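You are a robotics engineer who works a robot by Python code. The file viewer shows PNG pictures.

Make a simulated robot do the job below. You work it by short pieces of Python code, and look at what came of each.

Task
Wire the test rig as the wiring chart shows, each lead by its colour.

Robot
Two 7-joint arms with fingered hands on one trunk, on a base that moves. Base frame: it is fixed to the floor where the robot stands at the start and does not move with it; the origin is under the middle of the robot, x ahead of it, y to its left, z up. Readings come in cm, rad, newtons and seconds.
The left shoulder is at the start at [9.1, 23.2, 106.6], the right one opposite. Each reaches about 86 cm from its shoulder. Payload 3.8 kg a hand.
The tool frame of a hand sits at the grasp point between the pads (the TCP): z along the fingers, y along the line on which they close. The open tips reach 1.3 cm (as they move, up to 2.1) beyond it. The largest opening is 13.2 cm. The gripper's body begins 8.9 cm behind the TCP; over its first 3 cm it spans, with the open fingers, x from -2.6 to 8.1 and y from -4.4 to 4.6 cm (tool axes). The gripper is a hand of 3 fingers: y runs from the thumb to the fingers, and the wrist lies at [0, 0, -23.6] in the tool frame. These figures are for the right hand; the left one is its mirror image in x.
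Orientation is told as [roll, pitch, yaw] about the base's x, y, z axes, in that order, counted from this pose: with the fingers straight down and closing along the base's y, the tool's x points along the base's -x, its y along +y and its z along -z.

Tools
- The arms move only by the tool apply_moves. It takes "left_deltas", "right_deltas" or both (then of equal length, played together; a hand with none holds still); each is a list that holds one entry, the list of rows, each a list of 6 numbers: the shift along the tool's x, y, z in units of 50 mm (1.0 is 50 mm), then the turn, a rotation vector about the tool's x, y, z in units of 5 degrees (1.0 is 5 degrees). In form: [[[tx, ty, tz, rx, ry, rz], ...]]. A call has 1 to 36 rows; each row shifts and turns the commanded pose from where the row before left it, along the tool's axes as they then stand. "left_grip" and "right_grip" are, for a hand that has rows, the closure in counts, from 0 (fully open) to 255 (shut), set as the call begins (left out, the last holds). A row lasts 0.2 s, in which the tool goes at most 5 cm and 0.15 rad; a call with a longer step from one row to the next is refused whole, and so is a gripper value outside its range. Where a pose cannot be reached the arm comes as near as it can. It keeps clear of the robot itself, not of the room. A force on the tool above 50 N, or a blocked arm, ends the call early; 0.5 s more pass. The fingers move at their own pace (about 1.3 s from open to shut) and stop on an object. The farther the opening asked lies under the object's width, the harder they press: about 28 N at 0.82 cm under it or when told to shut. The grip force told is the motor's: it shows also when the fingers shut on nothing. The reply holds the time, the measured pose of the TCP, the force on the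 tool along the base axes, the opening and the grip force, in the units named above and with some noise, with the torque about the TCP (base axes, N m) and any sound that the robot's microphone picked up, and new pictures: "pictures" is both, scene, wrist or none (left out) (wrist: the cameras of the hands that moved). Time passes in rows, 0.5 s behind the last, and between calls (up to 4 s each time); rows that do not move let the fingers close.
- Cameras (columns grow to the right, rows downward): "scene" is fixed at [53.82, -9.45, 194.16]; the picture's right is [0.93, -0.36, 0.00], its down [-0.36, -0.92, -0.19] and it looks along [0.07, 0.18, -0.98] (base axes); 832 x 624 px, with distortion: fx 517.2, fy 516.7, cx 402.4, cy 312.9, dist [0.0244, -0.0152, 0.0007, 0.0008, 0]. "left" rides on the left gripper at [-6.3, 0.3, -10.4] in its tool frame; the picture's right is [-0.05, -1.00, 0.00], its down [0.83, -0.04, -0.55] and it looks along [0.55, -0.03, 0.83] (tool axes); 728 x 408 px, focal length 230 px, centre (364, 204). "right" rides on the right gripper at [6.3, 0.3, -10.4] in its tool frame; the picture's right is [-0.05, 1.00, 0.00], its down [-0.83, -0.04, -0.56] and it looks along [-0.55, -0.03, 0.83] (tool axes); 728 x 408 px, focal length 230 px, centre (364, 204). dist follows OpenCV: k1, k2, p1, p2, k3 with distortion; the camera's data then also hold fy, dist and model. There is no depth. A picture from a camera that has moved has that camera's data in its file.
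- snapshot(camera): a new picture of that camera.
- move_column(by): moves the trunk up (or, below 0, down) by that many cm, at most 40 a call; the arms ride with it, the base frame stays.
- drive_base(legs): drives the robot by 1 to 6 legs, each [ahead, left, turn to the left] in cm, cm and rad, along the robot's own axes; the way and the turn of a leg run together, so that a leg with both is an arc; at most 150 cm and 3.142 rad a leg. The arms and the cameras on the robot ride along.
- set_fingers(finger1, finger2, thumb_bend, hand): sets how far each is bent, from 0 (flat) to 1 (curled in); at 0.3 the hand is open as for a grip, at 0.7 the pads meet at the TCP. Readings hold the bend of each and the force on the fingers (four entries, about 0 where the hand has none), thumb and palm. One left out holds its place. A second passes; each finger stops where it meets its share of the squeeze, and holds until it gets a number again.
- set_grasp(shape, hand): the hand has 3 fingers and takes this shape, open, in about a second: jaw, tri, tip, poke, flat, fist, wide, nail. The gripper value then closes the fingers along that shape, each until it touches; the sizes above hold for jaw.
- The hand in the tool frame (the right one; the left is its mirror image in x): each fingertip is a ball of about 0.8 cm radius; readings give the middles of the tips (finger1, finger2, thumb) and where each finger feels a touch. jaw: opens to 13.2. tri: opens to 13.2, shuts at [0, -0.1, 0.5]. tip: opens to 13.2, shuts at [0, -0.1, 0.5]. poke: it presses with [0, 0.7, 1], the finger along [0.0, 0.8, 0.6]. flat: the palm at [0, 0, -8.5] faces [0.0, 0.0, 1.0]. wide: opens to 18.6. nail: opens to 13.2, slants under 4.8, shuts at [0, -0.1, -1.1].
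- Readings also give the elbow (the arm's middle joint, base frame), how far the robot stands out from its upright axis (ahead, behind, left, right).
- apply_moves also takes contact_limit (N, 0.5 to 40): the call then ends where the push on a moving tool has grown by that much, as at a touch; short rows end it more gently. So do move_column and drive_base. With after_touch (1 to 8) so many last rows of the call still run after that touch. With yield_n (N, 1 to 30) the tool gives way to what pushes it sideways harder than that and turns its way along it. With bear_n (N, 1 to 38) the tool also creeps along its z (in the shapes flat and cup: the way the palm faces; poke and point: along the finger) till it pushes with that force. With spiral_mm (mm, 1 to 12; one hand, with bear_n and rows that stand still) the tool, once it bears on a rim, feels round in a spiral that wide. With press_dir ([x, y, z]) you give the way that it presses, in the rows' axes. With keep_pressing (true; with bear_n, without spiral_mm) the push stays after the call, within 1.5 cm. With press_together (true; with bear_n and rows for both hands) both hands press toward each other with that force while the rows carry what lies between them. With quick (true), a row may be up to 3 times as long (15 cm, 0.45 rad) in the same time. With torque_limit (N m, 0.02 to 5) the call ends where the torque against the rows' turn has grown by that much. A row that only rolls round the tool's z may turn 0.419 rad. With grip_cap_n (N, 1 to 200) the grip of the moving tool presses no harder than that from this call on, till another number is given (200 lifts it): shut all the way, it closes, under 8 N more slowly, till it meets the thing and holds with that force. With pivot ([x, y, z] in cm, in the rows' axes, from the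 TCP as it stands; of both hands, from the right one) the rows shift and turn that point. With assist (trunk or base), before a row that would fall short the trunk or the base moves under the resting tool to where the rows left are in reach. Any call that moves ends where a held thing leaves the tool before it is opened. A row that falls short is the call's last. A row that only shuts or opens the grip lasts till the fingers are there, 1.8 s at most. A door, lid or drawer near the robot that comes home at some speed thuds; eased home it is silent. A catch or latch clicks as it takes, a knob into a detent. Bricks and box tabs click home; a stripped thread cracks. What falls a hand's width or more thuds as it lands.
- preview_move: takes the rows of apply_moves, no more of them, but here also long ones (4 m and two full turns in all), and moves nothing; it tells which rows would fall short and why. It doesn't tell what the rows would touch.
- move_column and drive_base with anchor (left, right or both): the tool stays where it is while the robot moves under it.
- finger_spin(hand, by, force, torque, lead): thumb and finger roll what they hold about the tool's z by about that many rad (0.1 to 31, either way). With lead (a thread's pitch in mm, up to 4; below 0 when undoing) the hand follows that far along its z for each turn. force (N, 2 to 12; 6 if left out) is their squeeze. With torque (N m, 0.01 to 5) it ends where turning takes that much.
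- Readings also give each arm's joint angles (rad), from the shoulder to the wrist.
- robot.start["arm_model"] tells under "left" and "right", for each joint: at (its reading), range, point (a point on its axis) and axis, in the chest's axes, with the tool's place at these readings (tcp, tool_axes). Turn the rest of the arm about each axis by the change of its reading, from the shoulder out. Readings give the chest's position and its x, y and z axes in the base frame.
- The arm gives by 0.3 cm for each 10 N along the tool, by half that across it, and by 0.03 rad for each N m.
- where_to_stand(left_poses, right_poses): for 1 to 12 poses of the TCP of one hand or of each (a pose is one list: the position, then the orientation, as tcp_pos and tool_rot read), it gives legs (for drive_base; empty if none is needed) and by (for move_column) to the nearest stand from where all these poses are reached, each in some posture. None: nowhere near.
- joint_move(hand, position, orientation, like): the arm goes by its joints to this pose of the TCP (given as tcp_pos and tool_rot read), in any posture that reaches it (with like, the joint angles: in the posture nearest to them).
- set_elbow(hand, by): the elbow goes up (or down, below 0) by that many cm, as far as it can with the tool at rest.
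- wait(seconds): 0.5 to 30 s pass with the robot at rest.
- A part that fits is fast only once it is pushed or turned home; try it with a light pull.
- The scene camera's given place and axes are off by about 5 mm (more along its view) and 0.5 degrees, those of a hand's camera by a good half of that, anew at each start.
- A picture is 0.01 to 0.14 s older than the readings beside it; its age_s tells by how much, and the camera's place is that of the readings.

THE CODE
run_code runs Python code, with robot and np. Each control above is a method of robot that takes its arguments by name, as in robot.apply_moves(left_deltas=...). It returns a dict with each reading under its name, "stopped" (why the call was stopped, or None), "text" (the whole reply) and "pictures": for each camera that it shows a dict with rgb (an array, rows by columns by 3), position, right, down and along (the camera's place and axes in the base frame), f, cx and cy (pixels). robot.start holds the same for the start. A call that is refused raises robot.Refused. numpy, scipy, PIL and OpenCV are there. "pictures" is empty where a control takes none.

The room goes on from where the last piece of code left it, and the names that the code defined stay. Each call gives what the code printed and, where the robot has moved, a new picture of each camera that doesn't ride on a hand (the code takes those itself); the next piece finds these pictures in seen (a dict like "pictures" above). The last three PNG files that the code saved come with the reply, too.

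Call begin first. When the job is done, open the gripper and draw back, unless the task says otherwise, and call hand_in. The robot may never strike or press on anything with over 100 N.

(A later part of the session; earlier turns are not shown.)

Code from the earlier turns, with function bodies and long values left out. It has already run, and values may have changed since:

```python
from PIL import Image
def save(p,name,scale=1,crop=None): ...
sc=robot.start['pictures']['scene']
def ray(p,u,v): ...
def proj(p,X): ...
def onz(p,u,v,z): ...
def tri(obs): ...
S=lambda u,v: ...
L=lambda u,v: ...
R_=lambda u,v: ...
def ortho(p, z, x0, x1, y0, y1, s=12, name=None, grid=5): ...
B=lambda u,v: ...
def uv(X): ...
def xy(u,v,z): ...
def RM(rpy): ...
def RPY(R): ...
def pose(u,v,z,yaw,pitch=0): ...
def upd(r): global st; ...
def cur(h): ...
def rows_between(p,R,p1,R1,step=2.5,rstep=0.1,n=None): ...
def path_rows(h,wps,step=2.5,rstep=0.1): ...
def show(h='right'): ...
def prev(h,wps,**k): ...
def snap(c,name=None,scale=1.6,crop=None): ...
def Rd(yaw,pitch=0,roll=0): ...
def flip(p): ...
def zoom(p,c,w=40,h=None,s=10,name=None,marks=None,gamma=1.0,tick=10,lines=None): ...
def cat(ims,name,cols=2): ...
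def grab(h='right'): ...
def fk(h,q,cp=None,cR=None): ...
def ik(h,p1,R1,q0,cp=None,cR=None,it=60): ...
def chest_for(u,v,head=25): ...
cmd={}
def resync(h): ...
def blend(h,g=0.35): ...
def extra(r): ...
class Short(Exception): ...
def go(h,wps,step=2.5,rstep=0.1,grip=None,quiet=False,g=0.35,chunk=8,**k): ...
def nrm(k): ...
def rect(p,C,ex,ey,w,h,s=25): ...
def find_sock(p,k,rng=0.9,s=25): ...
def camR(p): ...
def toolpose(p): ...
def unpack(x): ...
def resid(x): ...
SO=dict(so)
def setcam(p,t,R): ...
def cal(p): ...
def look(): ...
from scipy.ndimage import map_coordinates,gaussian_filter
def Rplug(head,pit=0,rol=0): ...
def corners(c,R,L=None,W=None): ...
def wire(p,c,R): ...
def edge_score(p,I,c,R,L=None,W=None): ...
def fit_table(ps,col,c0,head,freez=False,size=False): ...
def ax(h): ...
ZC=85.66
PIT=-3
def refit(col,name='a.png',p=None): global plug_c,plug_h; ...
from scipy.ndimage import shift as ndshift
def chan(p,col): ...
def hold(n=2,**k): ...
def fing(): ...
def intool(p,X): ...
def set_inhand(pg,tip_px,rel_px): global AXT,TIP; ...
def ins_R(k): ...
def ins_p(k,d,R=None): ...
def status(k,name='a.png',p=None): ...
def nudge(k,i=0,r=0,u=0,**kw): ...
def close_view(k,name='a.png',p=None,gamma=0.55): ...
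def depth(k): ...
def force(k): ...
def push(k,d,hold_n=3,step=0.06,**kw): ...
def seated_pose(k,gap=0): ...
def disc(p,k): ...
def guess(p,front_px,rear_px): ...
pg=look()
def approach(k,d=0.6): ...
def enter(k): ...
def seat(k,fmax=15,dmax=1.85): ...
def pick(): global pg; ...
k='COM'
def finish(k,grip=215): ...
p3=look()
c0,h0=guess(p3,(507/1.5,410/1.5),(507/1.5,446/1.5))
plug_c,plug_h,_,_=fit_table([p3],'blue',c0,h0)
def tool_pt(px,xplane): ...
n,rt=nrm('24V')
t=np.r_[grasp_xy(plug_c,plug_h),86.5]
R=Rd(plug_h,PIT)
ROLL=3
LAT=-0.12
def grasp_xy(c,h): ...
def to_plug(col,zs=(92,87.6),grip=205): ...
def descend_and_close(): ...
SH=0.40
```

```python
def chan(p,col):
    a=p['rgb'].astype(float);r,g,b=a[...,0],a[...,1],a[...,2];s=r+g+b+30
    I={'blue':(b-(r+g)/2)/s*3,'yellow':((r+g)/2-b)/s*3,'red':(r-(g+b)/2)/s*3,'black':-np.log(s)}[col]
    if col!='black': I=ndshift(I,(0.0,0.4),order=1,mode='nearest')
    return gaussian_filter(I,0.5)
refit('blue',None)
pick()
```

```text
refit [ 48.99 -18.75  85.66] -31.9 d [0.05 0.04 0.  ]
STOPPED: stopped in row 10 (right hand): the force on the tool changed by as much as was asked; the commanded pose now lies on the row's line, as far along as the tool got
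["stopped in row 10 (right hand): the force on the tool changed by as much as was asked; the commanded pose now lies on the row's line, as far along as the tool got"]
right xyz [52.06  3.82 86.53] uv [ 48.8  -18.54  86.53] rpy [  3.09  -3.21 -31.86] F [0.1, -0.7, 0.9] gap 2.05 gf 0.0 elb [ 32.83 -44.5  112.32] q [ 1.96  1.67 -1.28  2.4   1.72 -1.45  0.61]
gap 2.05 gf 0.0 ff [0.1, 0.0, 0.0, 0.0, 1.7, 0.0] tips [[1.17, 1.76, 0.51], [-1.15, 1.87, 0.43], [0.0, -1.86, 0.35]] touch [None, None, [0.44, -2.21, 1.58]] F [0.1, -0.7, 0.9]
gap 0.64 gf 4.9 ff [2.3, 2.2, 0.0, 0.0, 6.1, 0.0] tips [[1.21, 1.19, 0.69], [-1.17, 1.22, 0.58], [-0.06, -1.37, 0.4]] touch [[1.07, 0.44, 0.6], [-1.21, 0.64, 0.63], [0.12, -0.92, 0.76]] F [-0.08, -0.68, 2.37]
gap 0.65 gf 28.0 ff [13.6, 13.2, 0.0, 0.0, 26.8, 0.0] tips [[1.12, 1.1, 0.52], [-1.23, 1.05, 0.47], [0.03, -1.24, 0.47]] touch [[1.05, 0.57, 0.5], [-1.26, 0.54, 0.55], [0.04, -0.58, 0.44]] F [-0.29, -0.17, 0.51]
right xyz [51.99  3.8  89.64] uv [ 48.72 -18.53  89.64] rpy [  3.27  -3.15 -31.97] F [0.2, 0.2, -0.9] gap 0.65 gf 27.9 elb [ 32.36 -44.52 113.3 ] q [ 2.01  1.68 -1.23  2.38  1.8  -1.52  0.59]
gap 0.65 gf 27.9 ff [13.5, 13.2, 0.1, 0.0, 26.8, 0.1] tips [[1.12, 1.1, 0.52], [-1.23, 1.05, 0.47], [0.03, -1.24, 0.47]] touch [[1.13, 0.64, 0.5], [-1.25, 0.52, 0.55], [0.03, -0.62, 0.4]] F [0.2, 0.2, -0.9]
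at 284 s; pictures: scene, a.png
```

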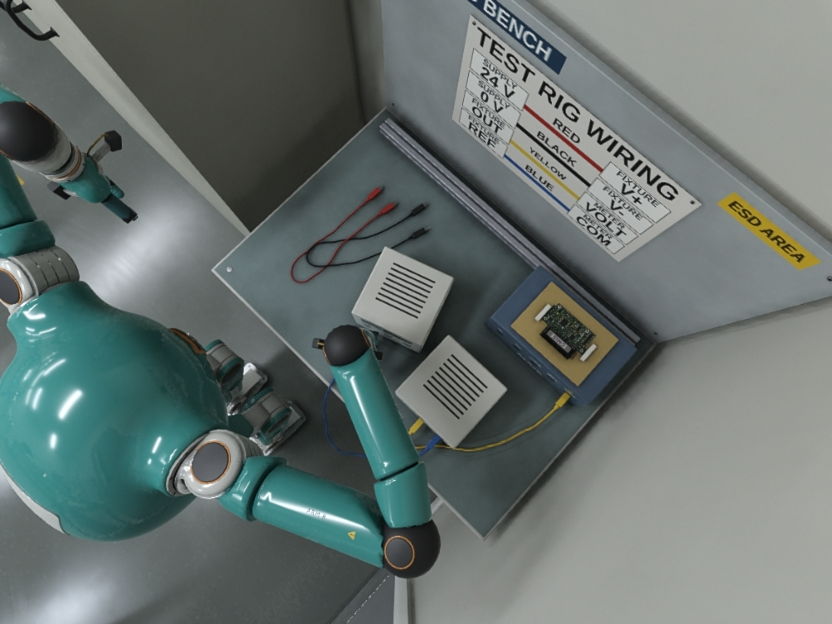

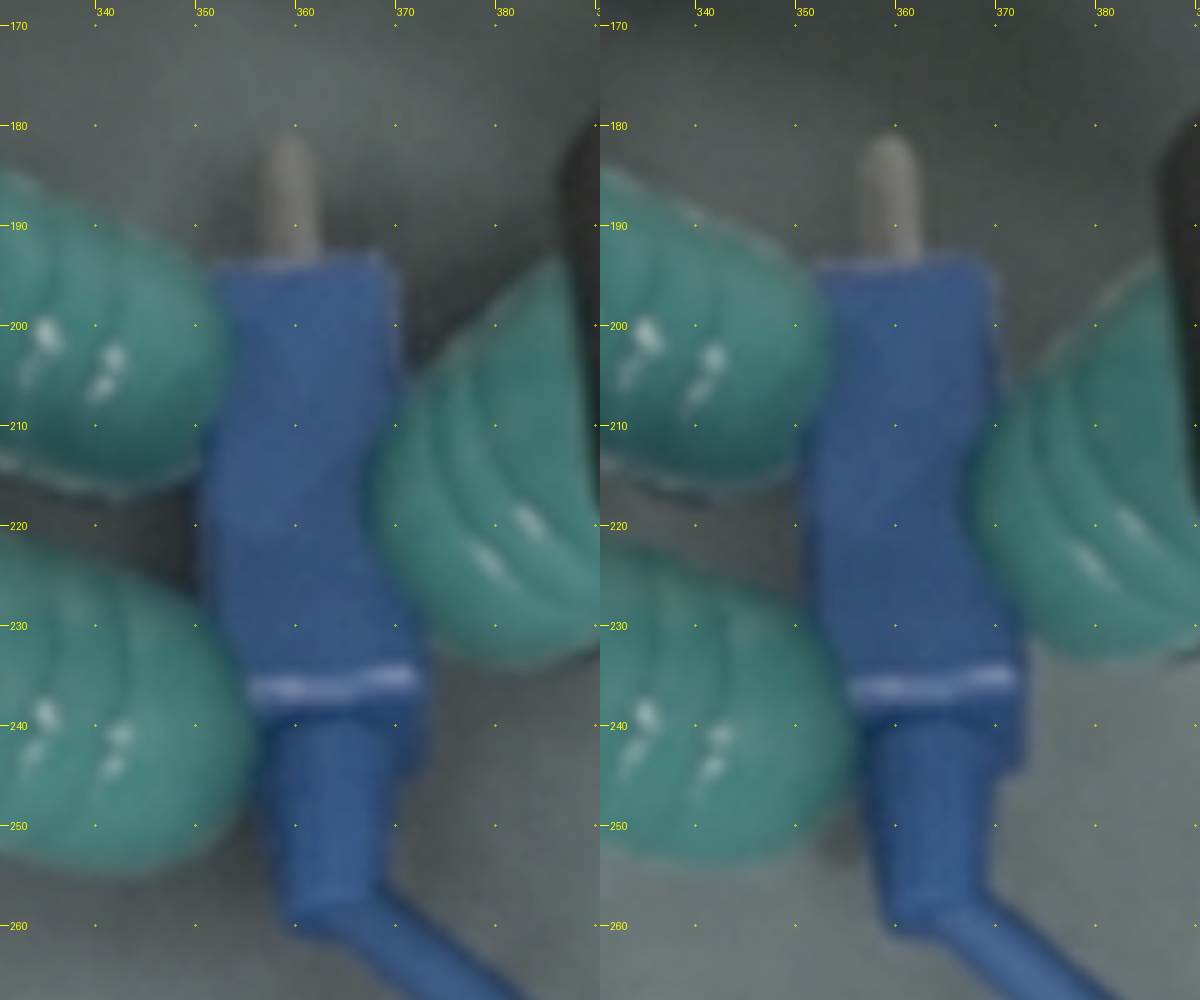

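```python
set_inhand(pg,(359.4,181.2),(364,259.3))
k='REF';R=ins_R(k);print(np.degrees(RPY(R)),uv(ins_p(k,2)))
wp=[(xy(46.5,-19,94),None),(xy(41,-24,99),Rd(10,-3)),(xy(35,-36,99),Rd(25,-3))]
prev('right',wp+[(xy(33,-48,98),Rd(35,-3)),(xy(42,-51,98),Rd(25,-3))])
go('right',wp,step=1.2,rstep=0.08);s1=snap('scene');w1=look()
go('right',[(xy(33,-48,98),Rd(35,-3)),(xy(44,-51,98),Rd(25,-3))],step=1.2,rstep=0.08);w2=look()
save(s1,'b.png',2.5,(230,300,600,620));cat([Image.fromarray(q['rgb']) for q in (w1,w2)],'a.png',1);fing()
```

```text
TIP [-3.32 -0.04  1.07] AXT [-99.85   0.37   5.52]
[ 0.   -3.16 24.38] [ 65.39 -48.33  90.04]
every row is in reach
right fingertips at the last pose, as now bent (base frame): [[58.2, -27.8, 97.4], [60.3, -26.8, 97.5], [60.2, -29.4, 97.6]]
right xyz [ 46.91 -17.78  99.17] uv [ 35.   -35.94  99.17] rpy [ 0.11 -2.69 25.15] F [-0.6, -0.6, -0.5] gap 0.64 gf 27.9 elb [  7.83 -45.61 111.39] q [ 2.25  2.47 -1.23  2.33  2.09 -1.86 -1.14]
['right hand out of reach, approached as far as the arm can: row 10 (row 10: joint 2, 6 at its end (1 is at the shoulder); short by 1.2 cm and 0.017 rad)']
right xyz [ 49.48 -27.22  98.17] uv [ 33.34 -45.58  98.17] rpy [-0.06 -2.64 33.06] F [-0.4, 0.2, 0.1] gap 0.64 gf 28.3 elb [  6.31 -45.42 107.13] q [ 2.44  2.56 -1.44  2.09  1.87 -2.01 -1.62]
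Traceback (most recent call last):
  File "code49", line 7, in <module>
    go('right',[(xy(33,-48,98),Rd(35,-3)),(xy(44,-51,98),Rd(25,-3))],step=1.2,rstep=0.08);w2=look()
    ~~^^^^^^^^^^^^^^^^^^^^^^^^^^^^^^^^^^^^^^^^^^^^^^^^^^^^^^^^^^^^^^^^^^^^^^^^^^^^^^^^^^^
  File "code15", line 23, in go
    resync(h);show(h);raise Short()
                      ^^^^^^^^^^^^^
Short
at 292 s; pictures: scene
```

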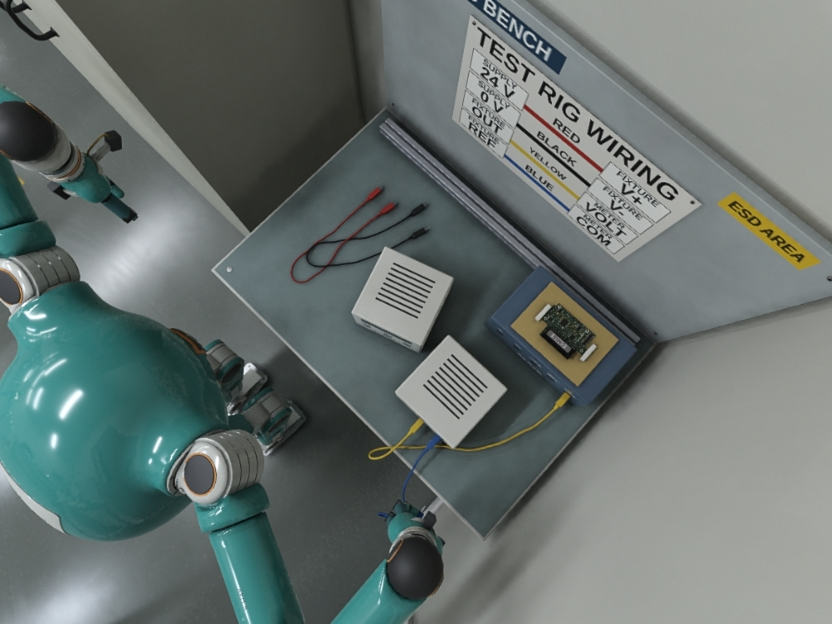

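```python
go('right',[(xy(44,-50,97),Rd(25,-3)),(xy(54,-50.5,97),R)],step=1.2,rstep=0.08);w2=look();fing()
save(w2,'a.png',1.5)
```

```text
right xyz [ 70.62 -23.01  96.96] uv [ 54.28 -50.7   96.96] rpy [ 0.23 -3.21 24.58] F [-0.3, 0.5, -1.2] gap 0.61 gf 28.0 elb [ 23.7  -46.97 114.16] q [ 2.1   1.96 -1.43  1.44  1.81 -1.71 -1.59]
gap 0.61 gf 28.0 ff [13.7, 13.3, 0.0, 0.0, 27.2, 0.1] tips [[1.12, 1.1, 0.52], [-1.23, 1.05, 0.47], [0.03, -1.24, 0.47]] touch [[1.11, 0.64, 0.51], [-1.2, 0.56, 0.46], [-0.03, -0.63, 0.4]] F [-0.3, 0.5, -1.2]
at 297 s; pictures: scene, a.png
```

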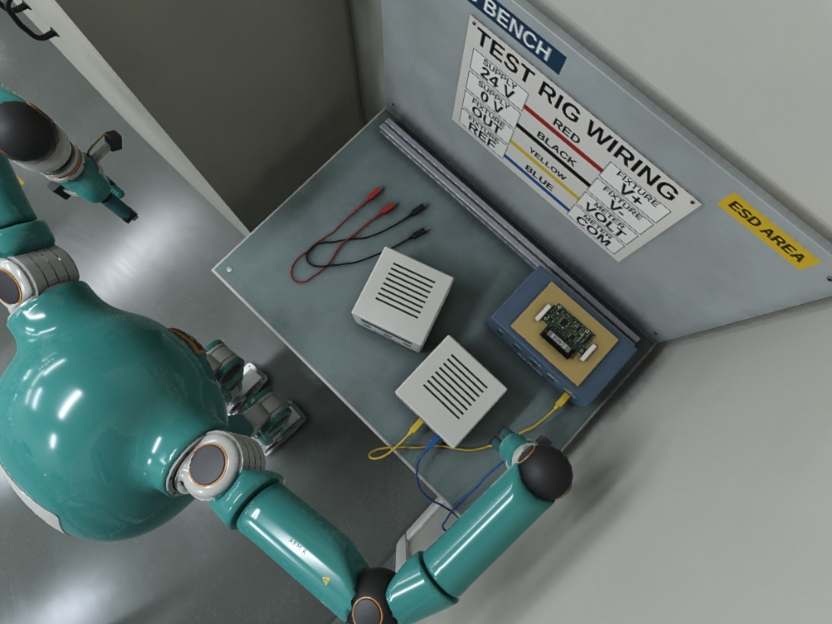

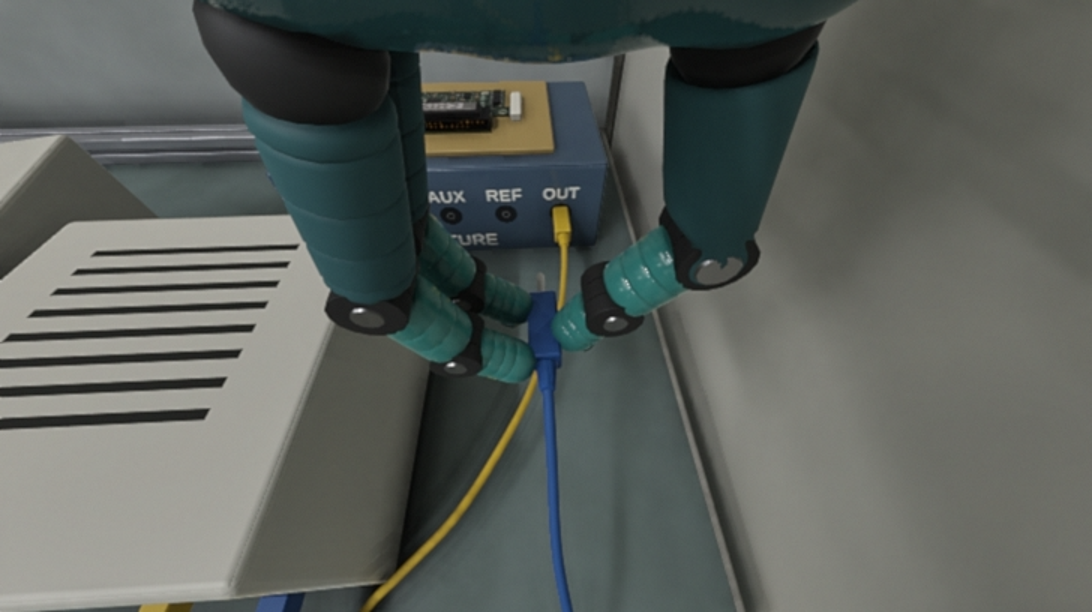

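```python
go('right',[(ins_p(k,2.2)+[0,0,6],R)],step=1.0);fing()
go('right',[(ins_p(k,2),R)],step=0.5,contact_limit=3)
fing();p=status(k)
```

```text
right xyz [ 79.67 -16.07  96.34] uv [ 65.41 -48.23  96.34] rpy [ 0.23 -3.21 24.58] F [-0.7, -0.1, -0.4] gap 0.6 gf 28.4 elb [ 35.24 -42.96 113.74] q [ 2.15  1.59 -1.5   1.02  1.78 -1.69 -1.65]
gap 0.6 gf 28.4 ff [13.9, 13.2, 0.1, 0.1, 27.2, 0.0] tips [[1.12, 1.1, 0.52], [-1.23, 1.05, 0.47], [0.03, -1.24, 0.47]] touch [[1.07, 0.64, 0.53], [-1.19, 0.56, 0.46], [-0.04, -0.61, 0.42]] F [-0.7, -0.1, -0.4]
right xyz [ 79.7  -16.22  90.1 ] uv [ 65.38 -48.38  90.1 ] rpy [ 0.   -3.27 24.12] F [-0.2, 0.2, -0.4] gap 0.6 gf 28.0 elb [ 34.78 -44.11 112.06] q [ 2.01  1.62 -1.5   1.12  1.82 -1.54 -1.61]
gap 0.6 gf 28.0 ff [13.9, 13.3, 0.1, 0.0, 27.2, 0.0] tips [[1.12, 1.1, 0.52], [-1.23, 1.05, 0.47], [0.03, -1.24, 0.47]] touch [[1.11, 0.66, 0.49], [-1.23, 0.63, 0.44], [-0.06, -0.58, 0.44]] F [-0.2, 0.2, -0.4]
tip rel socket (in,right,up) [-1.99  0.04  0.03]
   V- 0.95 seen offset right,up [-0.09 -0.06]
   REF 0.93 seen offset right,up [ 0.   -0.01]
at 303 s; pictures: scene, a.png
```

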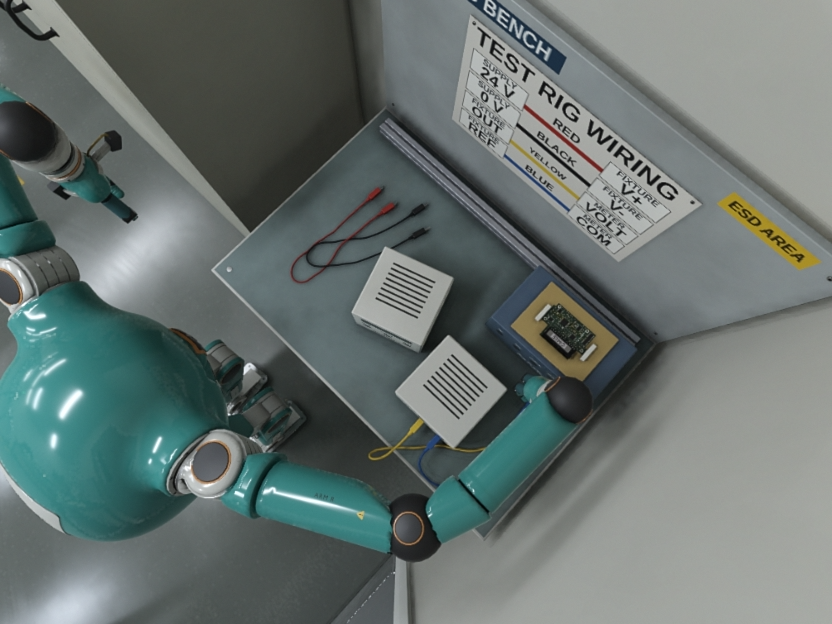

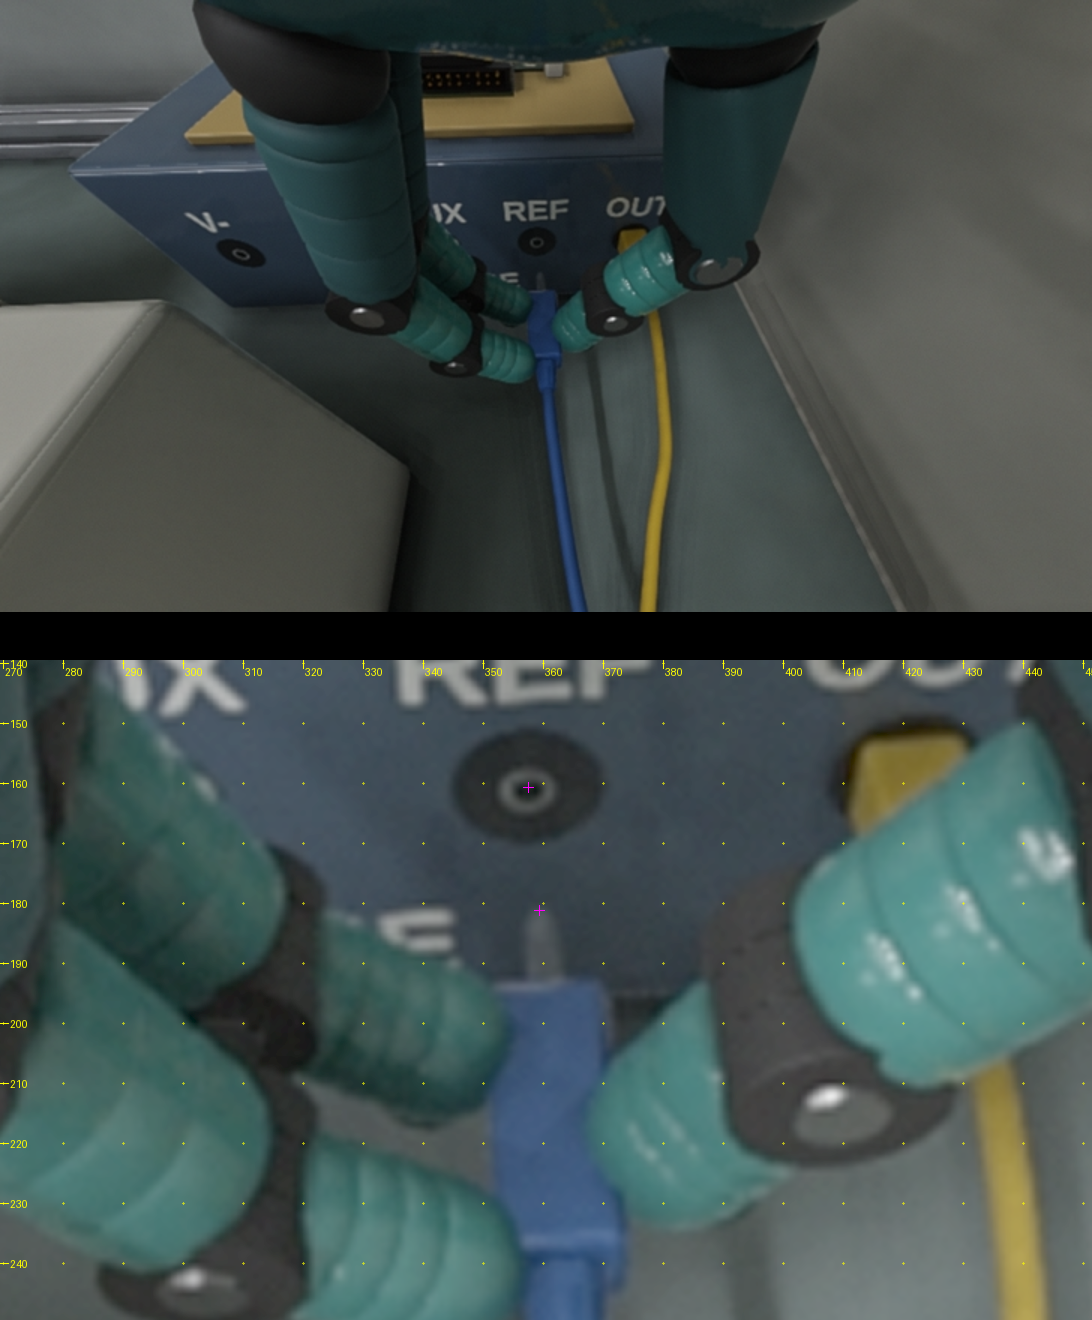

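```python
set_inhand(pg,(359.8,181.0),(364,259.3))
ok=False
if enter(k) and depth(k)[0]>0.25:
    ok=seat(k);print(ok)
    close_view(k,'b.png')
```

```text
TIP [-3.33 -0.07  1.07] AXT [-99.85  -0.13   5.49]
approach 0.79 need right,up [-0.13 -0.05] in -0.58
STOPPED: stopped in row 15 (right hand): the force on the tool changed by as much as was asked; the commanded pose now lies on the row's line, as far along as the tool got
["stopped in row 15 (right hand): the force on the tool changed by as much as was asked; the commanded pose now lies on the row's line, as far along as the tool got"]
depth [ 0.4  -0.12  0.  ] [-0.5  -0.12 -0.3 ]
depth [ 0.43 -0.11  0.01] cmd 0.6 F [-3.99 -0.2   0.55] T [0.01, 0.05, -0.01] ff [14.7, 13.8, 0.0, 0.0, 28.5, 0.0] [[1.12, 0.52, 0.42], [-1.21, 0.61, 0.47], [-0.07, -0.69, 0.34]]
depth [ 0.82 -0.07  0.14] cmd 0.8 F [-3.56  0.12 -0.44] T [0.0, 0.05, -0.02] ff [14.7, 13.5, 0.0, 0.1, 28.7, 0.0] [[1.1, 0.47, 0.44], [-1.22, 0.71, 0.5], [-0.01, -0.73, 0.29]]
depth [ 0.88 -0.07  0.16] cmd 1.0 F [-4.69  0.38  0.06] T [0.0, -0.01, -0.03] ff [14.8, 13.3, 0.0, 0.0, 28.7, 0.0] [[1.08, 0.45, 0.55], [-1.22, 0.5, 0.56], [0.02, -0.68, 0.34]]
depth [0.85 0.02 0.09] cmd 1.2 F [-7.44 -0.42 -0.03] T [-0.01, 0.07, -0.01] ff [14.9, 13.8, 0.0, 0.0, 28.5, 0.1] [[1.17, 0.51, 0.4], [-1.23, 0.64, 0.49], [-0.03, -0.74, 0.37]]
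depth [1.03 0.02 0.13] cmd 1.4 F [-10.58  -0.96   0.02] T [-0.02, 0.08, 0.03] ff [14.8, 14.3, 0.1, 0.1, 28.1, 0.0] [[1.05, 0.55, 0.5], [-1.15, 0.61, 0.53], [0.04, -0.63, 0.37]]
depth [1.08 0.03 0.14] cmd 1.6 F [-12.46  -1.05  -0.55] T [-0.02, 0.13, 0.04] ff [14.9, 14.4, 0.0, 0.0, 27.9, 0.0] [[1.03, 0.54, 0.53], [-1.22, 0.65, 0.57], [-0.03, -0.73, 0.36]]
['heard: snap']
depth [ 1.4  -0.13  0.17] cmd 1.8 F [-11.32  -1.46  -0.53] T [-0.01, 0.06, 0.08] ff [14.9, 15.6, 0.0, 0.1, 27.7, 0.0] [[1.1, 0.54, 0.52], [-1.22, 0.55, 0.49], [0.01, -0.7, 0.39]]
True
tip rel socket (in,right,up) [ 1.43 -0.08  0.17]
  seen 0.41 [0.44 0.52] px [369.38 194.16]  => move right,up [0.52 0.35]
at 319 s; pictures: scene, a.png, b.png
```

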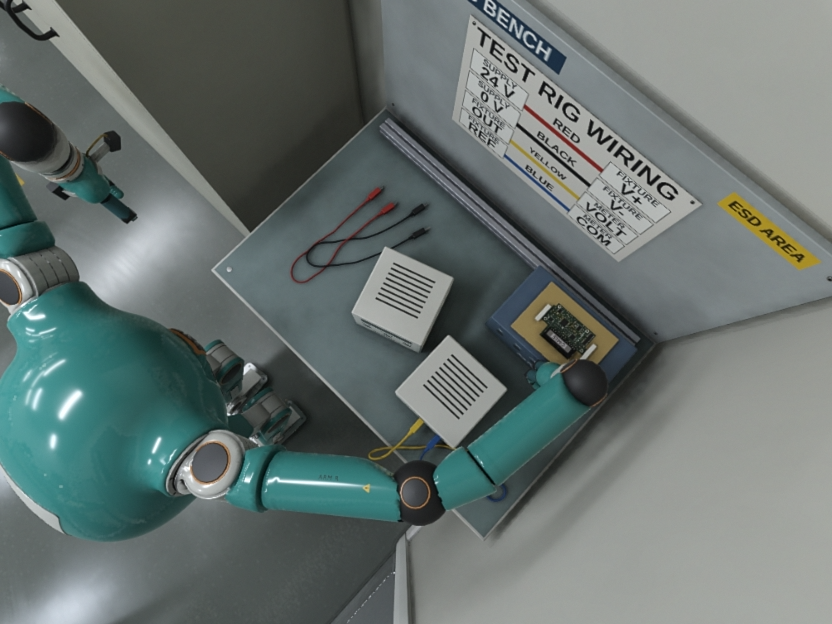

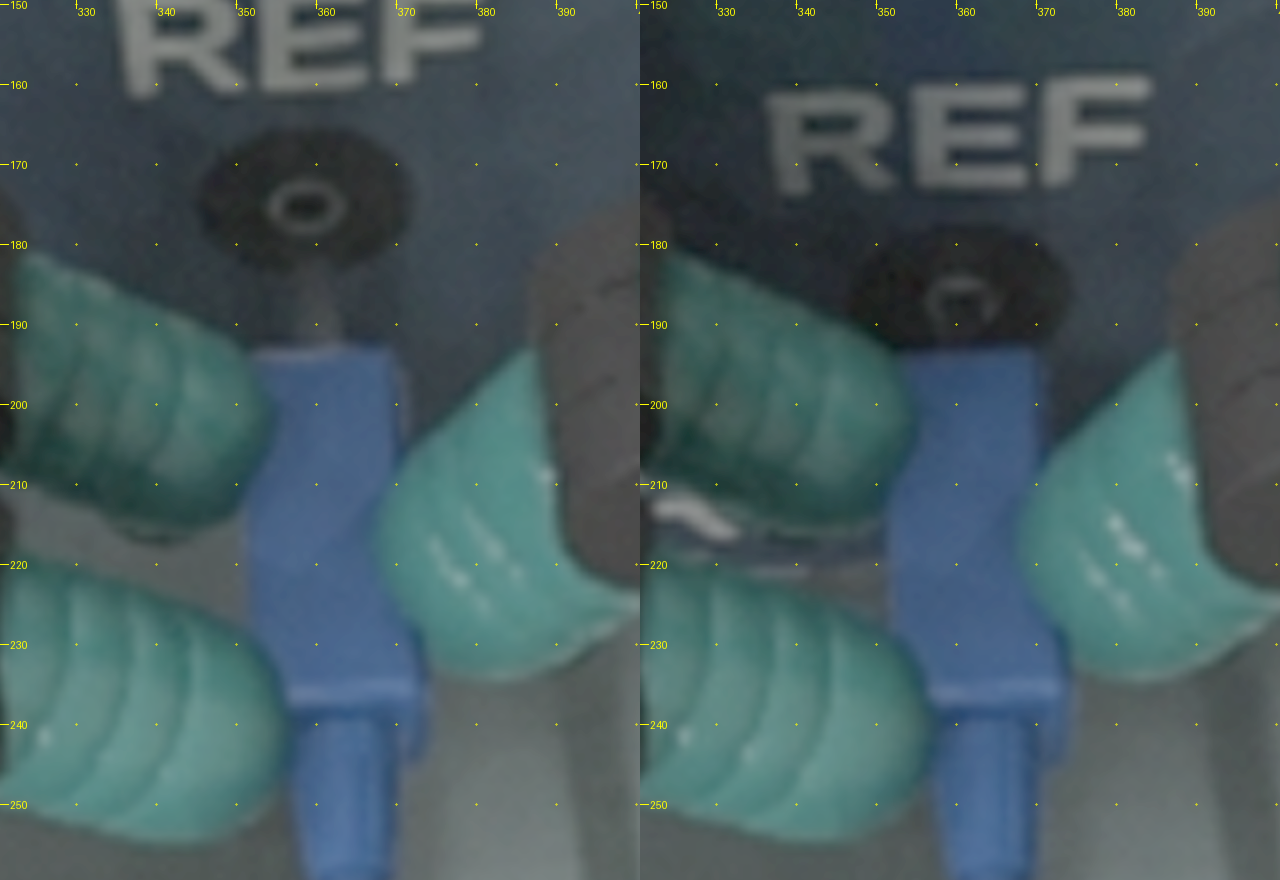

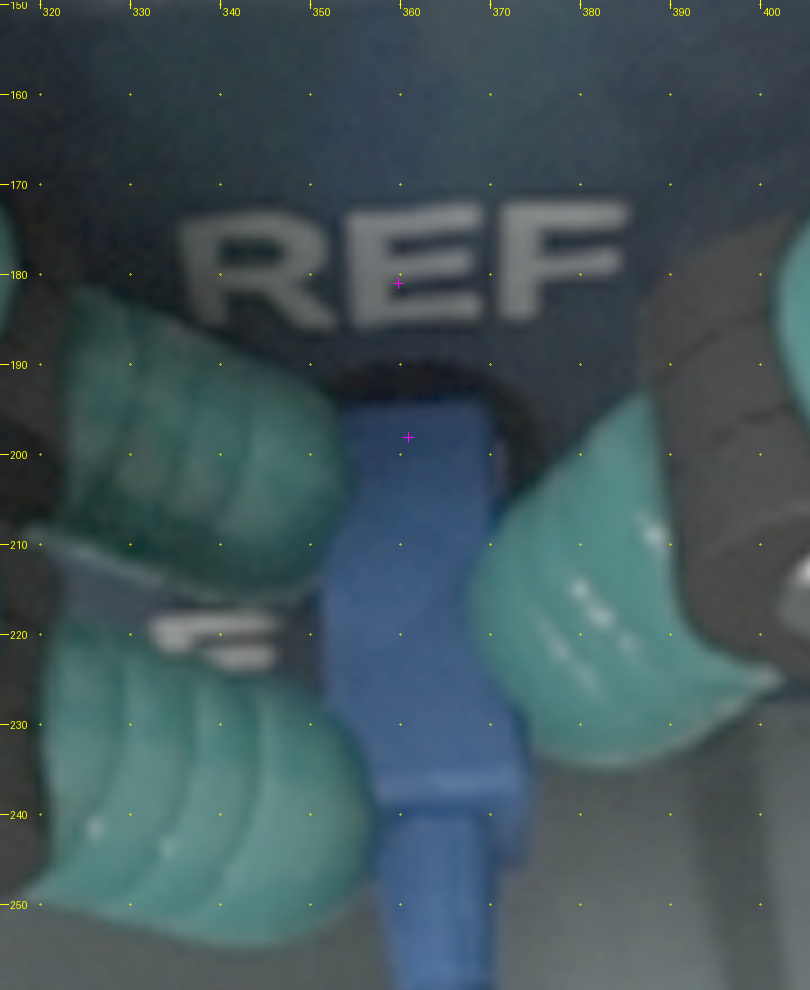

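```python
finish(k)
p1=look()
```

```text
depth [ 1.42 -0.14  0.17] cmd 1.92 F [-11.81  -1.26  -0.49] T [-0.02, 0.08, 0.05] ff [14.6, 16.7, 0.0, 0.1, 27.5, 0.1] [[1.08, 0.53, 0.56], [-1.22, 0.64, 0.51], [-0.03, -0.74, 0.35]]
depth [ 1.38 -0.16  0.16] cmd 1.47 F [-2.14  0.33 -0.53] T [0.0, 0.0, -0.01] ff [14.3, 14.6, 0.0, 0.0, 28.2, 0.0] [[1.07, 0.47, 0.47], [-1.18, 0.57, 0.51], [-0.01, -0.71, 0.4]]
depth [ 1.38 -0.16  0.16] cmd 1.38 F [-2.3   0.78 -0.7 ] T [0.01, 0.03, -0.06] ff [14.2, 14.7, 0.1, 0.0, 28.3, 0.0] [[1.1, 0.54, 0.55], [-1.22, 0.57, 0.54], [0.06, -0.66, 0.4]]
depth [ 1.33 -0.09  0.15] cmd 1.29 F [ 0.83  1.46 -0.75] T [-0.03, -0.02, -0.07] ff [14.2, 13.6, 0.0, 0.1, 28.9, 0.0] [[1.03, 0.51, 0.5], [-1.23, 0.55, 0.47], [-0.01, -0.69, 0.38]]
depth [ 1.33 -0.1   0.15] cmd 1.2 F [ 1.29  1.75 -0.44] T [0.0, -0.02, -0.03] ff [14.1, 13.6, 0.0, 0.0, 29.0, 0.0] [[1.02, 0.47, 0.54], [-1.22, 0.51, 0.56], [0.01, -0.69, 0.32]]
depth [ 1.31 -0.09  0.16] cmd 1.11 F [ 3.54  1.15 -1.72] T [0.0, 0.01, 0.0] ff [13.5, 13.6, 0.0, 0.0, 28.1, 0.0] [[1.11, 0.45, 0.5], [-1.12, 0.47, 0.52], [-0.04, -0.7, 0.38]]
depth [ 1.42 -0.09  0.22] cmd 1.61 F [-6.66 -1.48 -1.87] T [0.0, 0.03, 0.06] ff [13.5, 16.2, 0.1, 0.0, 27.0, 0.0] [[1.07, 0.48, 0.49], [-1.22, 0.63, 0.52], [-0.02, -0.68, 0.4]]
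depth [ 1.4  -0.13  0.22] cmd 1.28 F [-2.62  0.33 -2.16] T [0.01, 0.03, 0.0] ff [13.5, 14.9, 0.0, 0.1, 27.7, 0.0] [[1.08, 0.51, 0.55], [-1.22, 0.62, 0.47], [0.02, -0.64, 0.4]]
gap 2.16 gf 0.0 ff [0.1, 0.8, 0.1, 0.0, 0.0, 0.0] tips [[1.2, 1.83, 0.47], [-1.21, 1.97, 0.69], [0.03, -1.94, 0.38]] touch [None, [-2.02, 3.59, -0.97], None] F [-1.22, -1.06, -0.41]
at 335 s; pictures: scene, a.png
```

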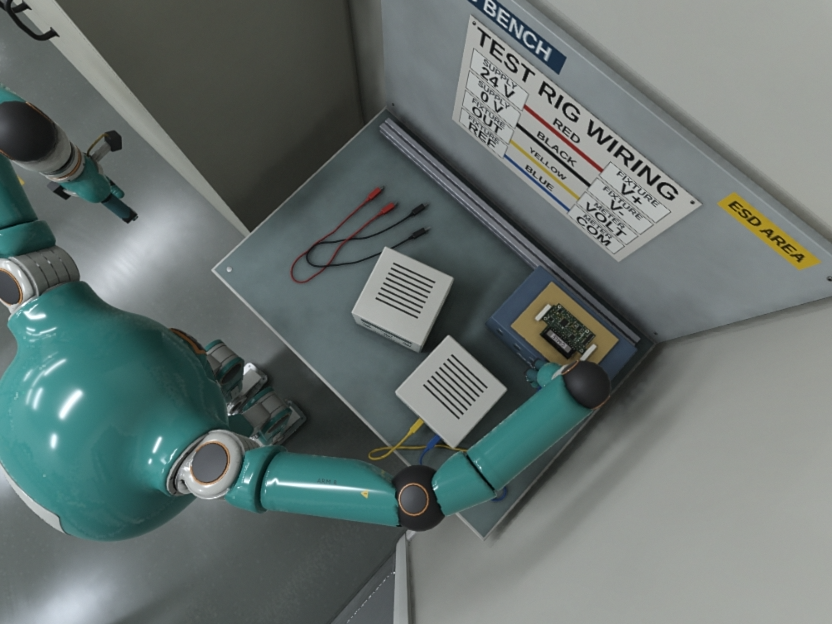

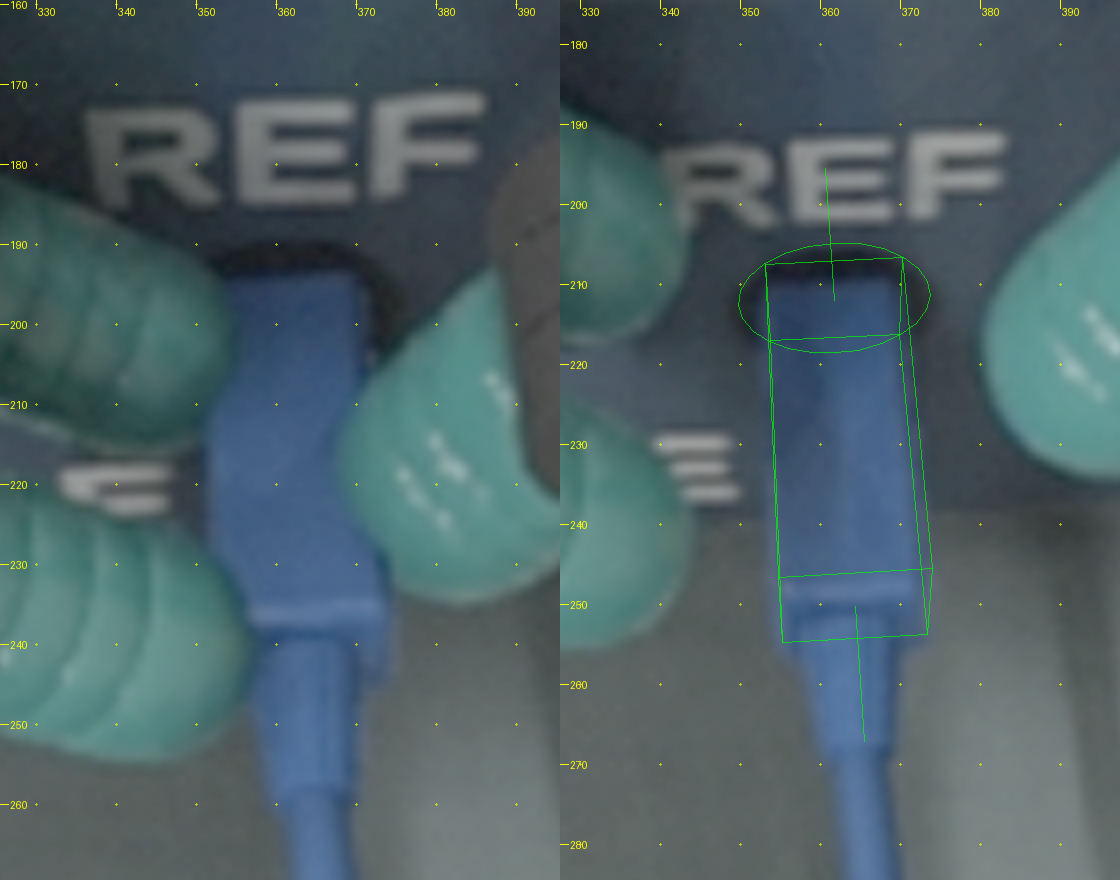

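```python
TIP=np.array([-3.58,-0.36,1.12]);AXT=np.array([-0.9936,-0.0996,0.0531]);AXT/=np.linalg.norm(AXT)
R=ins_R(k);n,rt=nrm(k);t=ins_p(k,-1.33)-0.05*rt+[0,0,0.05]
go('right',[(t+[0,0,2],R)],quiet=True)
go('right',[(t,R)],step=0.2,contact_limit=3);fing()
hold(1,right_grip=255,grip_cap_n=5);fing()
hold(3,right_grip=255,grip_cap_n=200);fing()
pa=look()
for i in range(5):
    r=push(k,0.15)
    if force(k)[0]<-11:break
pb=look()
cat([zoom(q,(361,215),35,55,8,gamma=0.55) for q in (pa,pb)],'a.png')
```

```text
right xyz [ 82.39 -14.85  90.21] uv [ 68.39 -48.28  90.21] rpy [-0.17 -2.92 30.65] F [1.1, 0.3, 0.0] gap 2.18 gf 0.1 elb [ 38.08 -41.68 111.17] q [ 1.99  1.49 -1.44  0.9   1.78 -1.59 -1.8 ]
gap 2.18 gf 0.1 ff [0.0, 0.0, 0.0, 0.0, 0.0, 0.0] tips [[1.2, 1.83, 0.47], [-1.19, 1.73, 0.53], [0.03, -1.94, 0.38]] touch None F [1.1, 0.3, 0.0]
gap 0.88 gf 5.3 ff [1.8, 0.9, 0.0, 0.1, 2.2, 0.0] tips [[1.2, 1.24, 0.51], [-1.22, 1.09, 0.59], [0.08, -1.42, 0.39]] touch [[0.9, 0.62, 0.59], [-1.08, 0.39, 0.5], [-0.1, -0.63, 0.38]] F [-0.29, -0.01, 0.03]
gap 0.79 gf 27.8 ff [13.5, 12.6, 0.0, 0.0, 24.3, 0.1] tips [[1.21, 1.13, 0.44], [-1.15, 1.0, 0.46], [0.04, -1.24, 0.34]] touch [[0.79, 0.72, 0.47], [-1.13, 0.46, 0.48], [0.01, -0.58, 0.41]] F [-1.11, 0.22, 0.2]
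depth [ 1.25 -0.11  0.1 ] cmd 1.46 F [-4.13 -1.71  0.36] T [0.02, 0.08, 0.04] ff [14.7, 12.6, 0.1, 0.1, 24.5, 0.0] [[0.87, 0.66, 0.5], [-1.11, 0.48, 0.45], [-0.15, -0.59, 0.43]]
depth [ 1.35 -0.02  0.05] cmd 1.61 F [-6.96 -2.62  0.19] T [0.0, 0.05, 0.04] ff [15.8, 13.1, 0.1, 0.1, 24.5, 0.1] [[0.91, 0.78, 0.5], [-1.05, 0.47, 0.48], [0.03, -0.56, 0.42]]
depth [ 1.4  -0.01  0.06] cmd 1.76 F [-9.69 -2.81  0.27] T [-0.01, 0.09, 0.07] ff [17.0, 13.2, 0.1, 0.0, 24.6, 0.0] [[0.93, 0.7, 0.48], [-1.11, 0.58, 0.5], [-0.07, -0.57, 0.48]]
depth [ 1.49 -0.02  0.12] cmd 1.91 F [-12.23  -3.86   0.07] T [0.02, 0.1, 0.06] ff [18.0, 13.2, 0.0, 0.0, 24.0, 0.0] [[0.93, 0.68, 0.53], [-1.04, 0.49, 0.54], [0.02, -0.61, 0.39]]
at 345 s; pictures: scene, a.png
```

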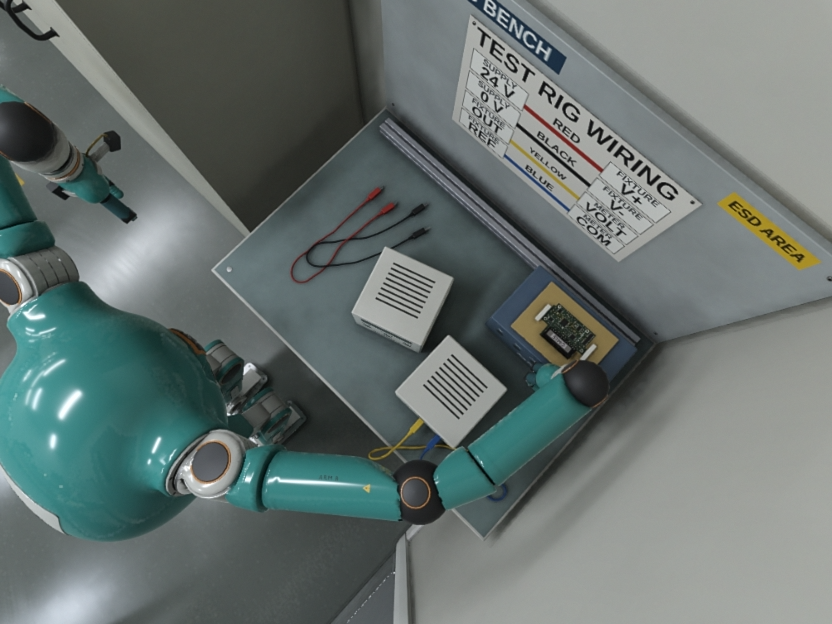

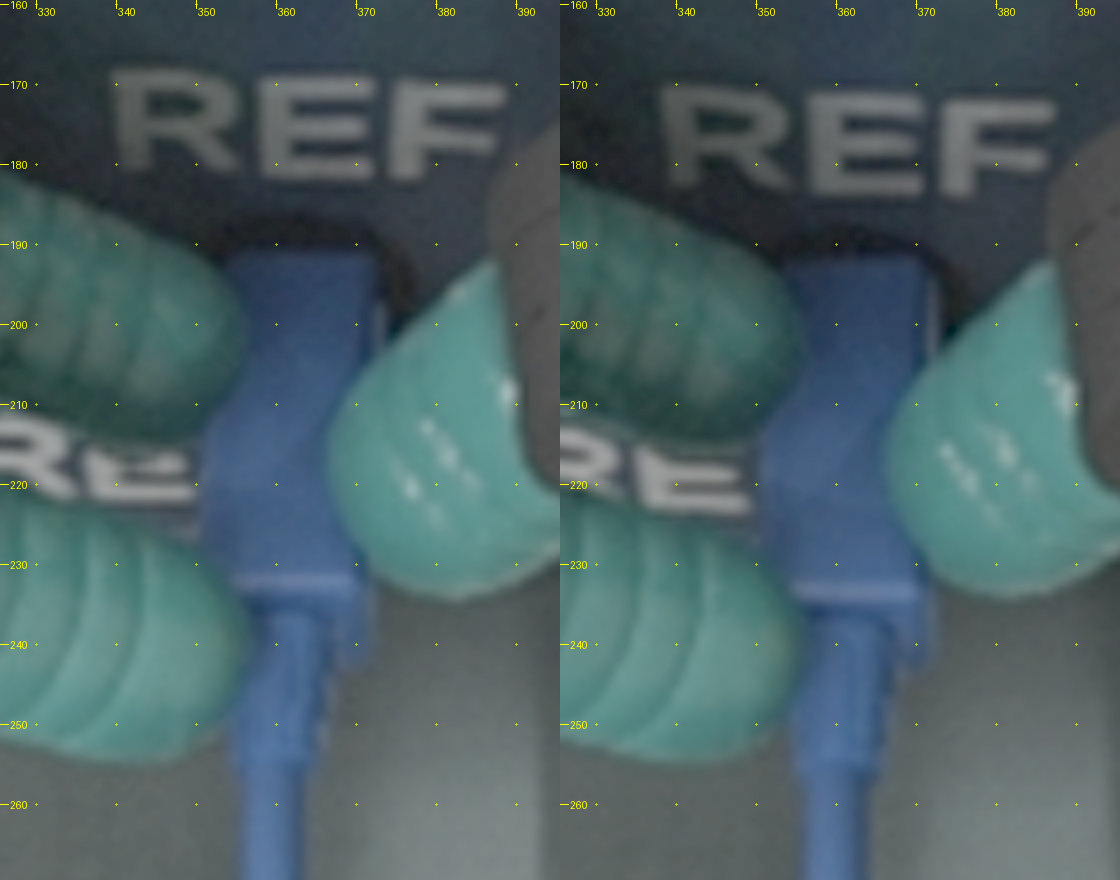

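```python
def release(k,back=0.5,grip=215):
    push(k,-back)
    hold(3,right_grip=grip);fing()
    go('right',[(cmd['right'][0]+[0,0,2.0]-0.4*nrm(k)[0],None)],step=0.4,quiet=True,contact_limit=4)
    p1=look();c_,R_p=seated_pose(k)
    zoom(p1,proj(p1,c_)[0],80,55,7,'a.png',gamma=0.55,lines=wire(p1,c_,R_p)+disc(p1,k))
release(k)
go('right',[(cmd['right'][0]+[0,0,5.0]-1.5*nrm(k)[0],None),(xy(64,-46,102),Rd(25,-6))],step=1.5)
wp=[(xy(62,-20,103),Rd(25,-6)),(xy(70,2,100),Rd(20,-6))]
prev('right',wp)
go('right',wp,step=2,grip=190)
p3=look();save(p3,'b.png',1.5)
```

```text
depth [ 1.38 -0.03  0.09] cmd 1.41 F [-2.79 -1.83 -0.2 ] T [-0.01, 0.0, 0.07] ff [15.9, 12.5, 0.0, 0.0, 24.8, 0.0] [[0.86, 0.75, 0.51], [-1.11, 0.57, 0.52], [-0.04, -0.65, 0.39]]
gap 2.13 gf 0.0 ff [0.1, 0.0, 0.0, 0.0, 0.0, 0.1] tips [[1.31, 1.92, 0.48], [-1.22, 1.88, 0.45], [-0.04, -1.87, 0.38]] touch None F [-0.94, 0.19, -0.07]
right xyz [ 77.27 -14.67 102.18] uv [ 63.83 -45.95 102.18] rpy [-0.17 -6.19 24.75] F [-0.3, 0.6, -0.8] gap 2.13 gf 0.0 elb [ 33.55 -43.68 115.28] q [ 2.18  1.64 -1.33  1.15  1.72 -1.8  -1.55]
every row is in reach
right fingertips at the last pose, as now bent (base frame): [[60.9, 32.8, 99.4], [63.2, 33.5, 99.7], [63.3, 29.6, 99.6]]
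right xyz [ 62.61  31.51 100.16] uv [ 70.06   2.1  100.16] rpy [ 0.11 -5.79 20.34] F [0.9, 0.4, -0.2] gap 3.45 gf 0.1 elb [ 49.64 -20.26 117.04] q [ 2.34  0.75 -1.35  1.2   1.76 -1.72 -0.51]
at 359 s; pictures: scene, a.png, b.png
```

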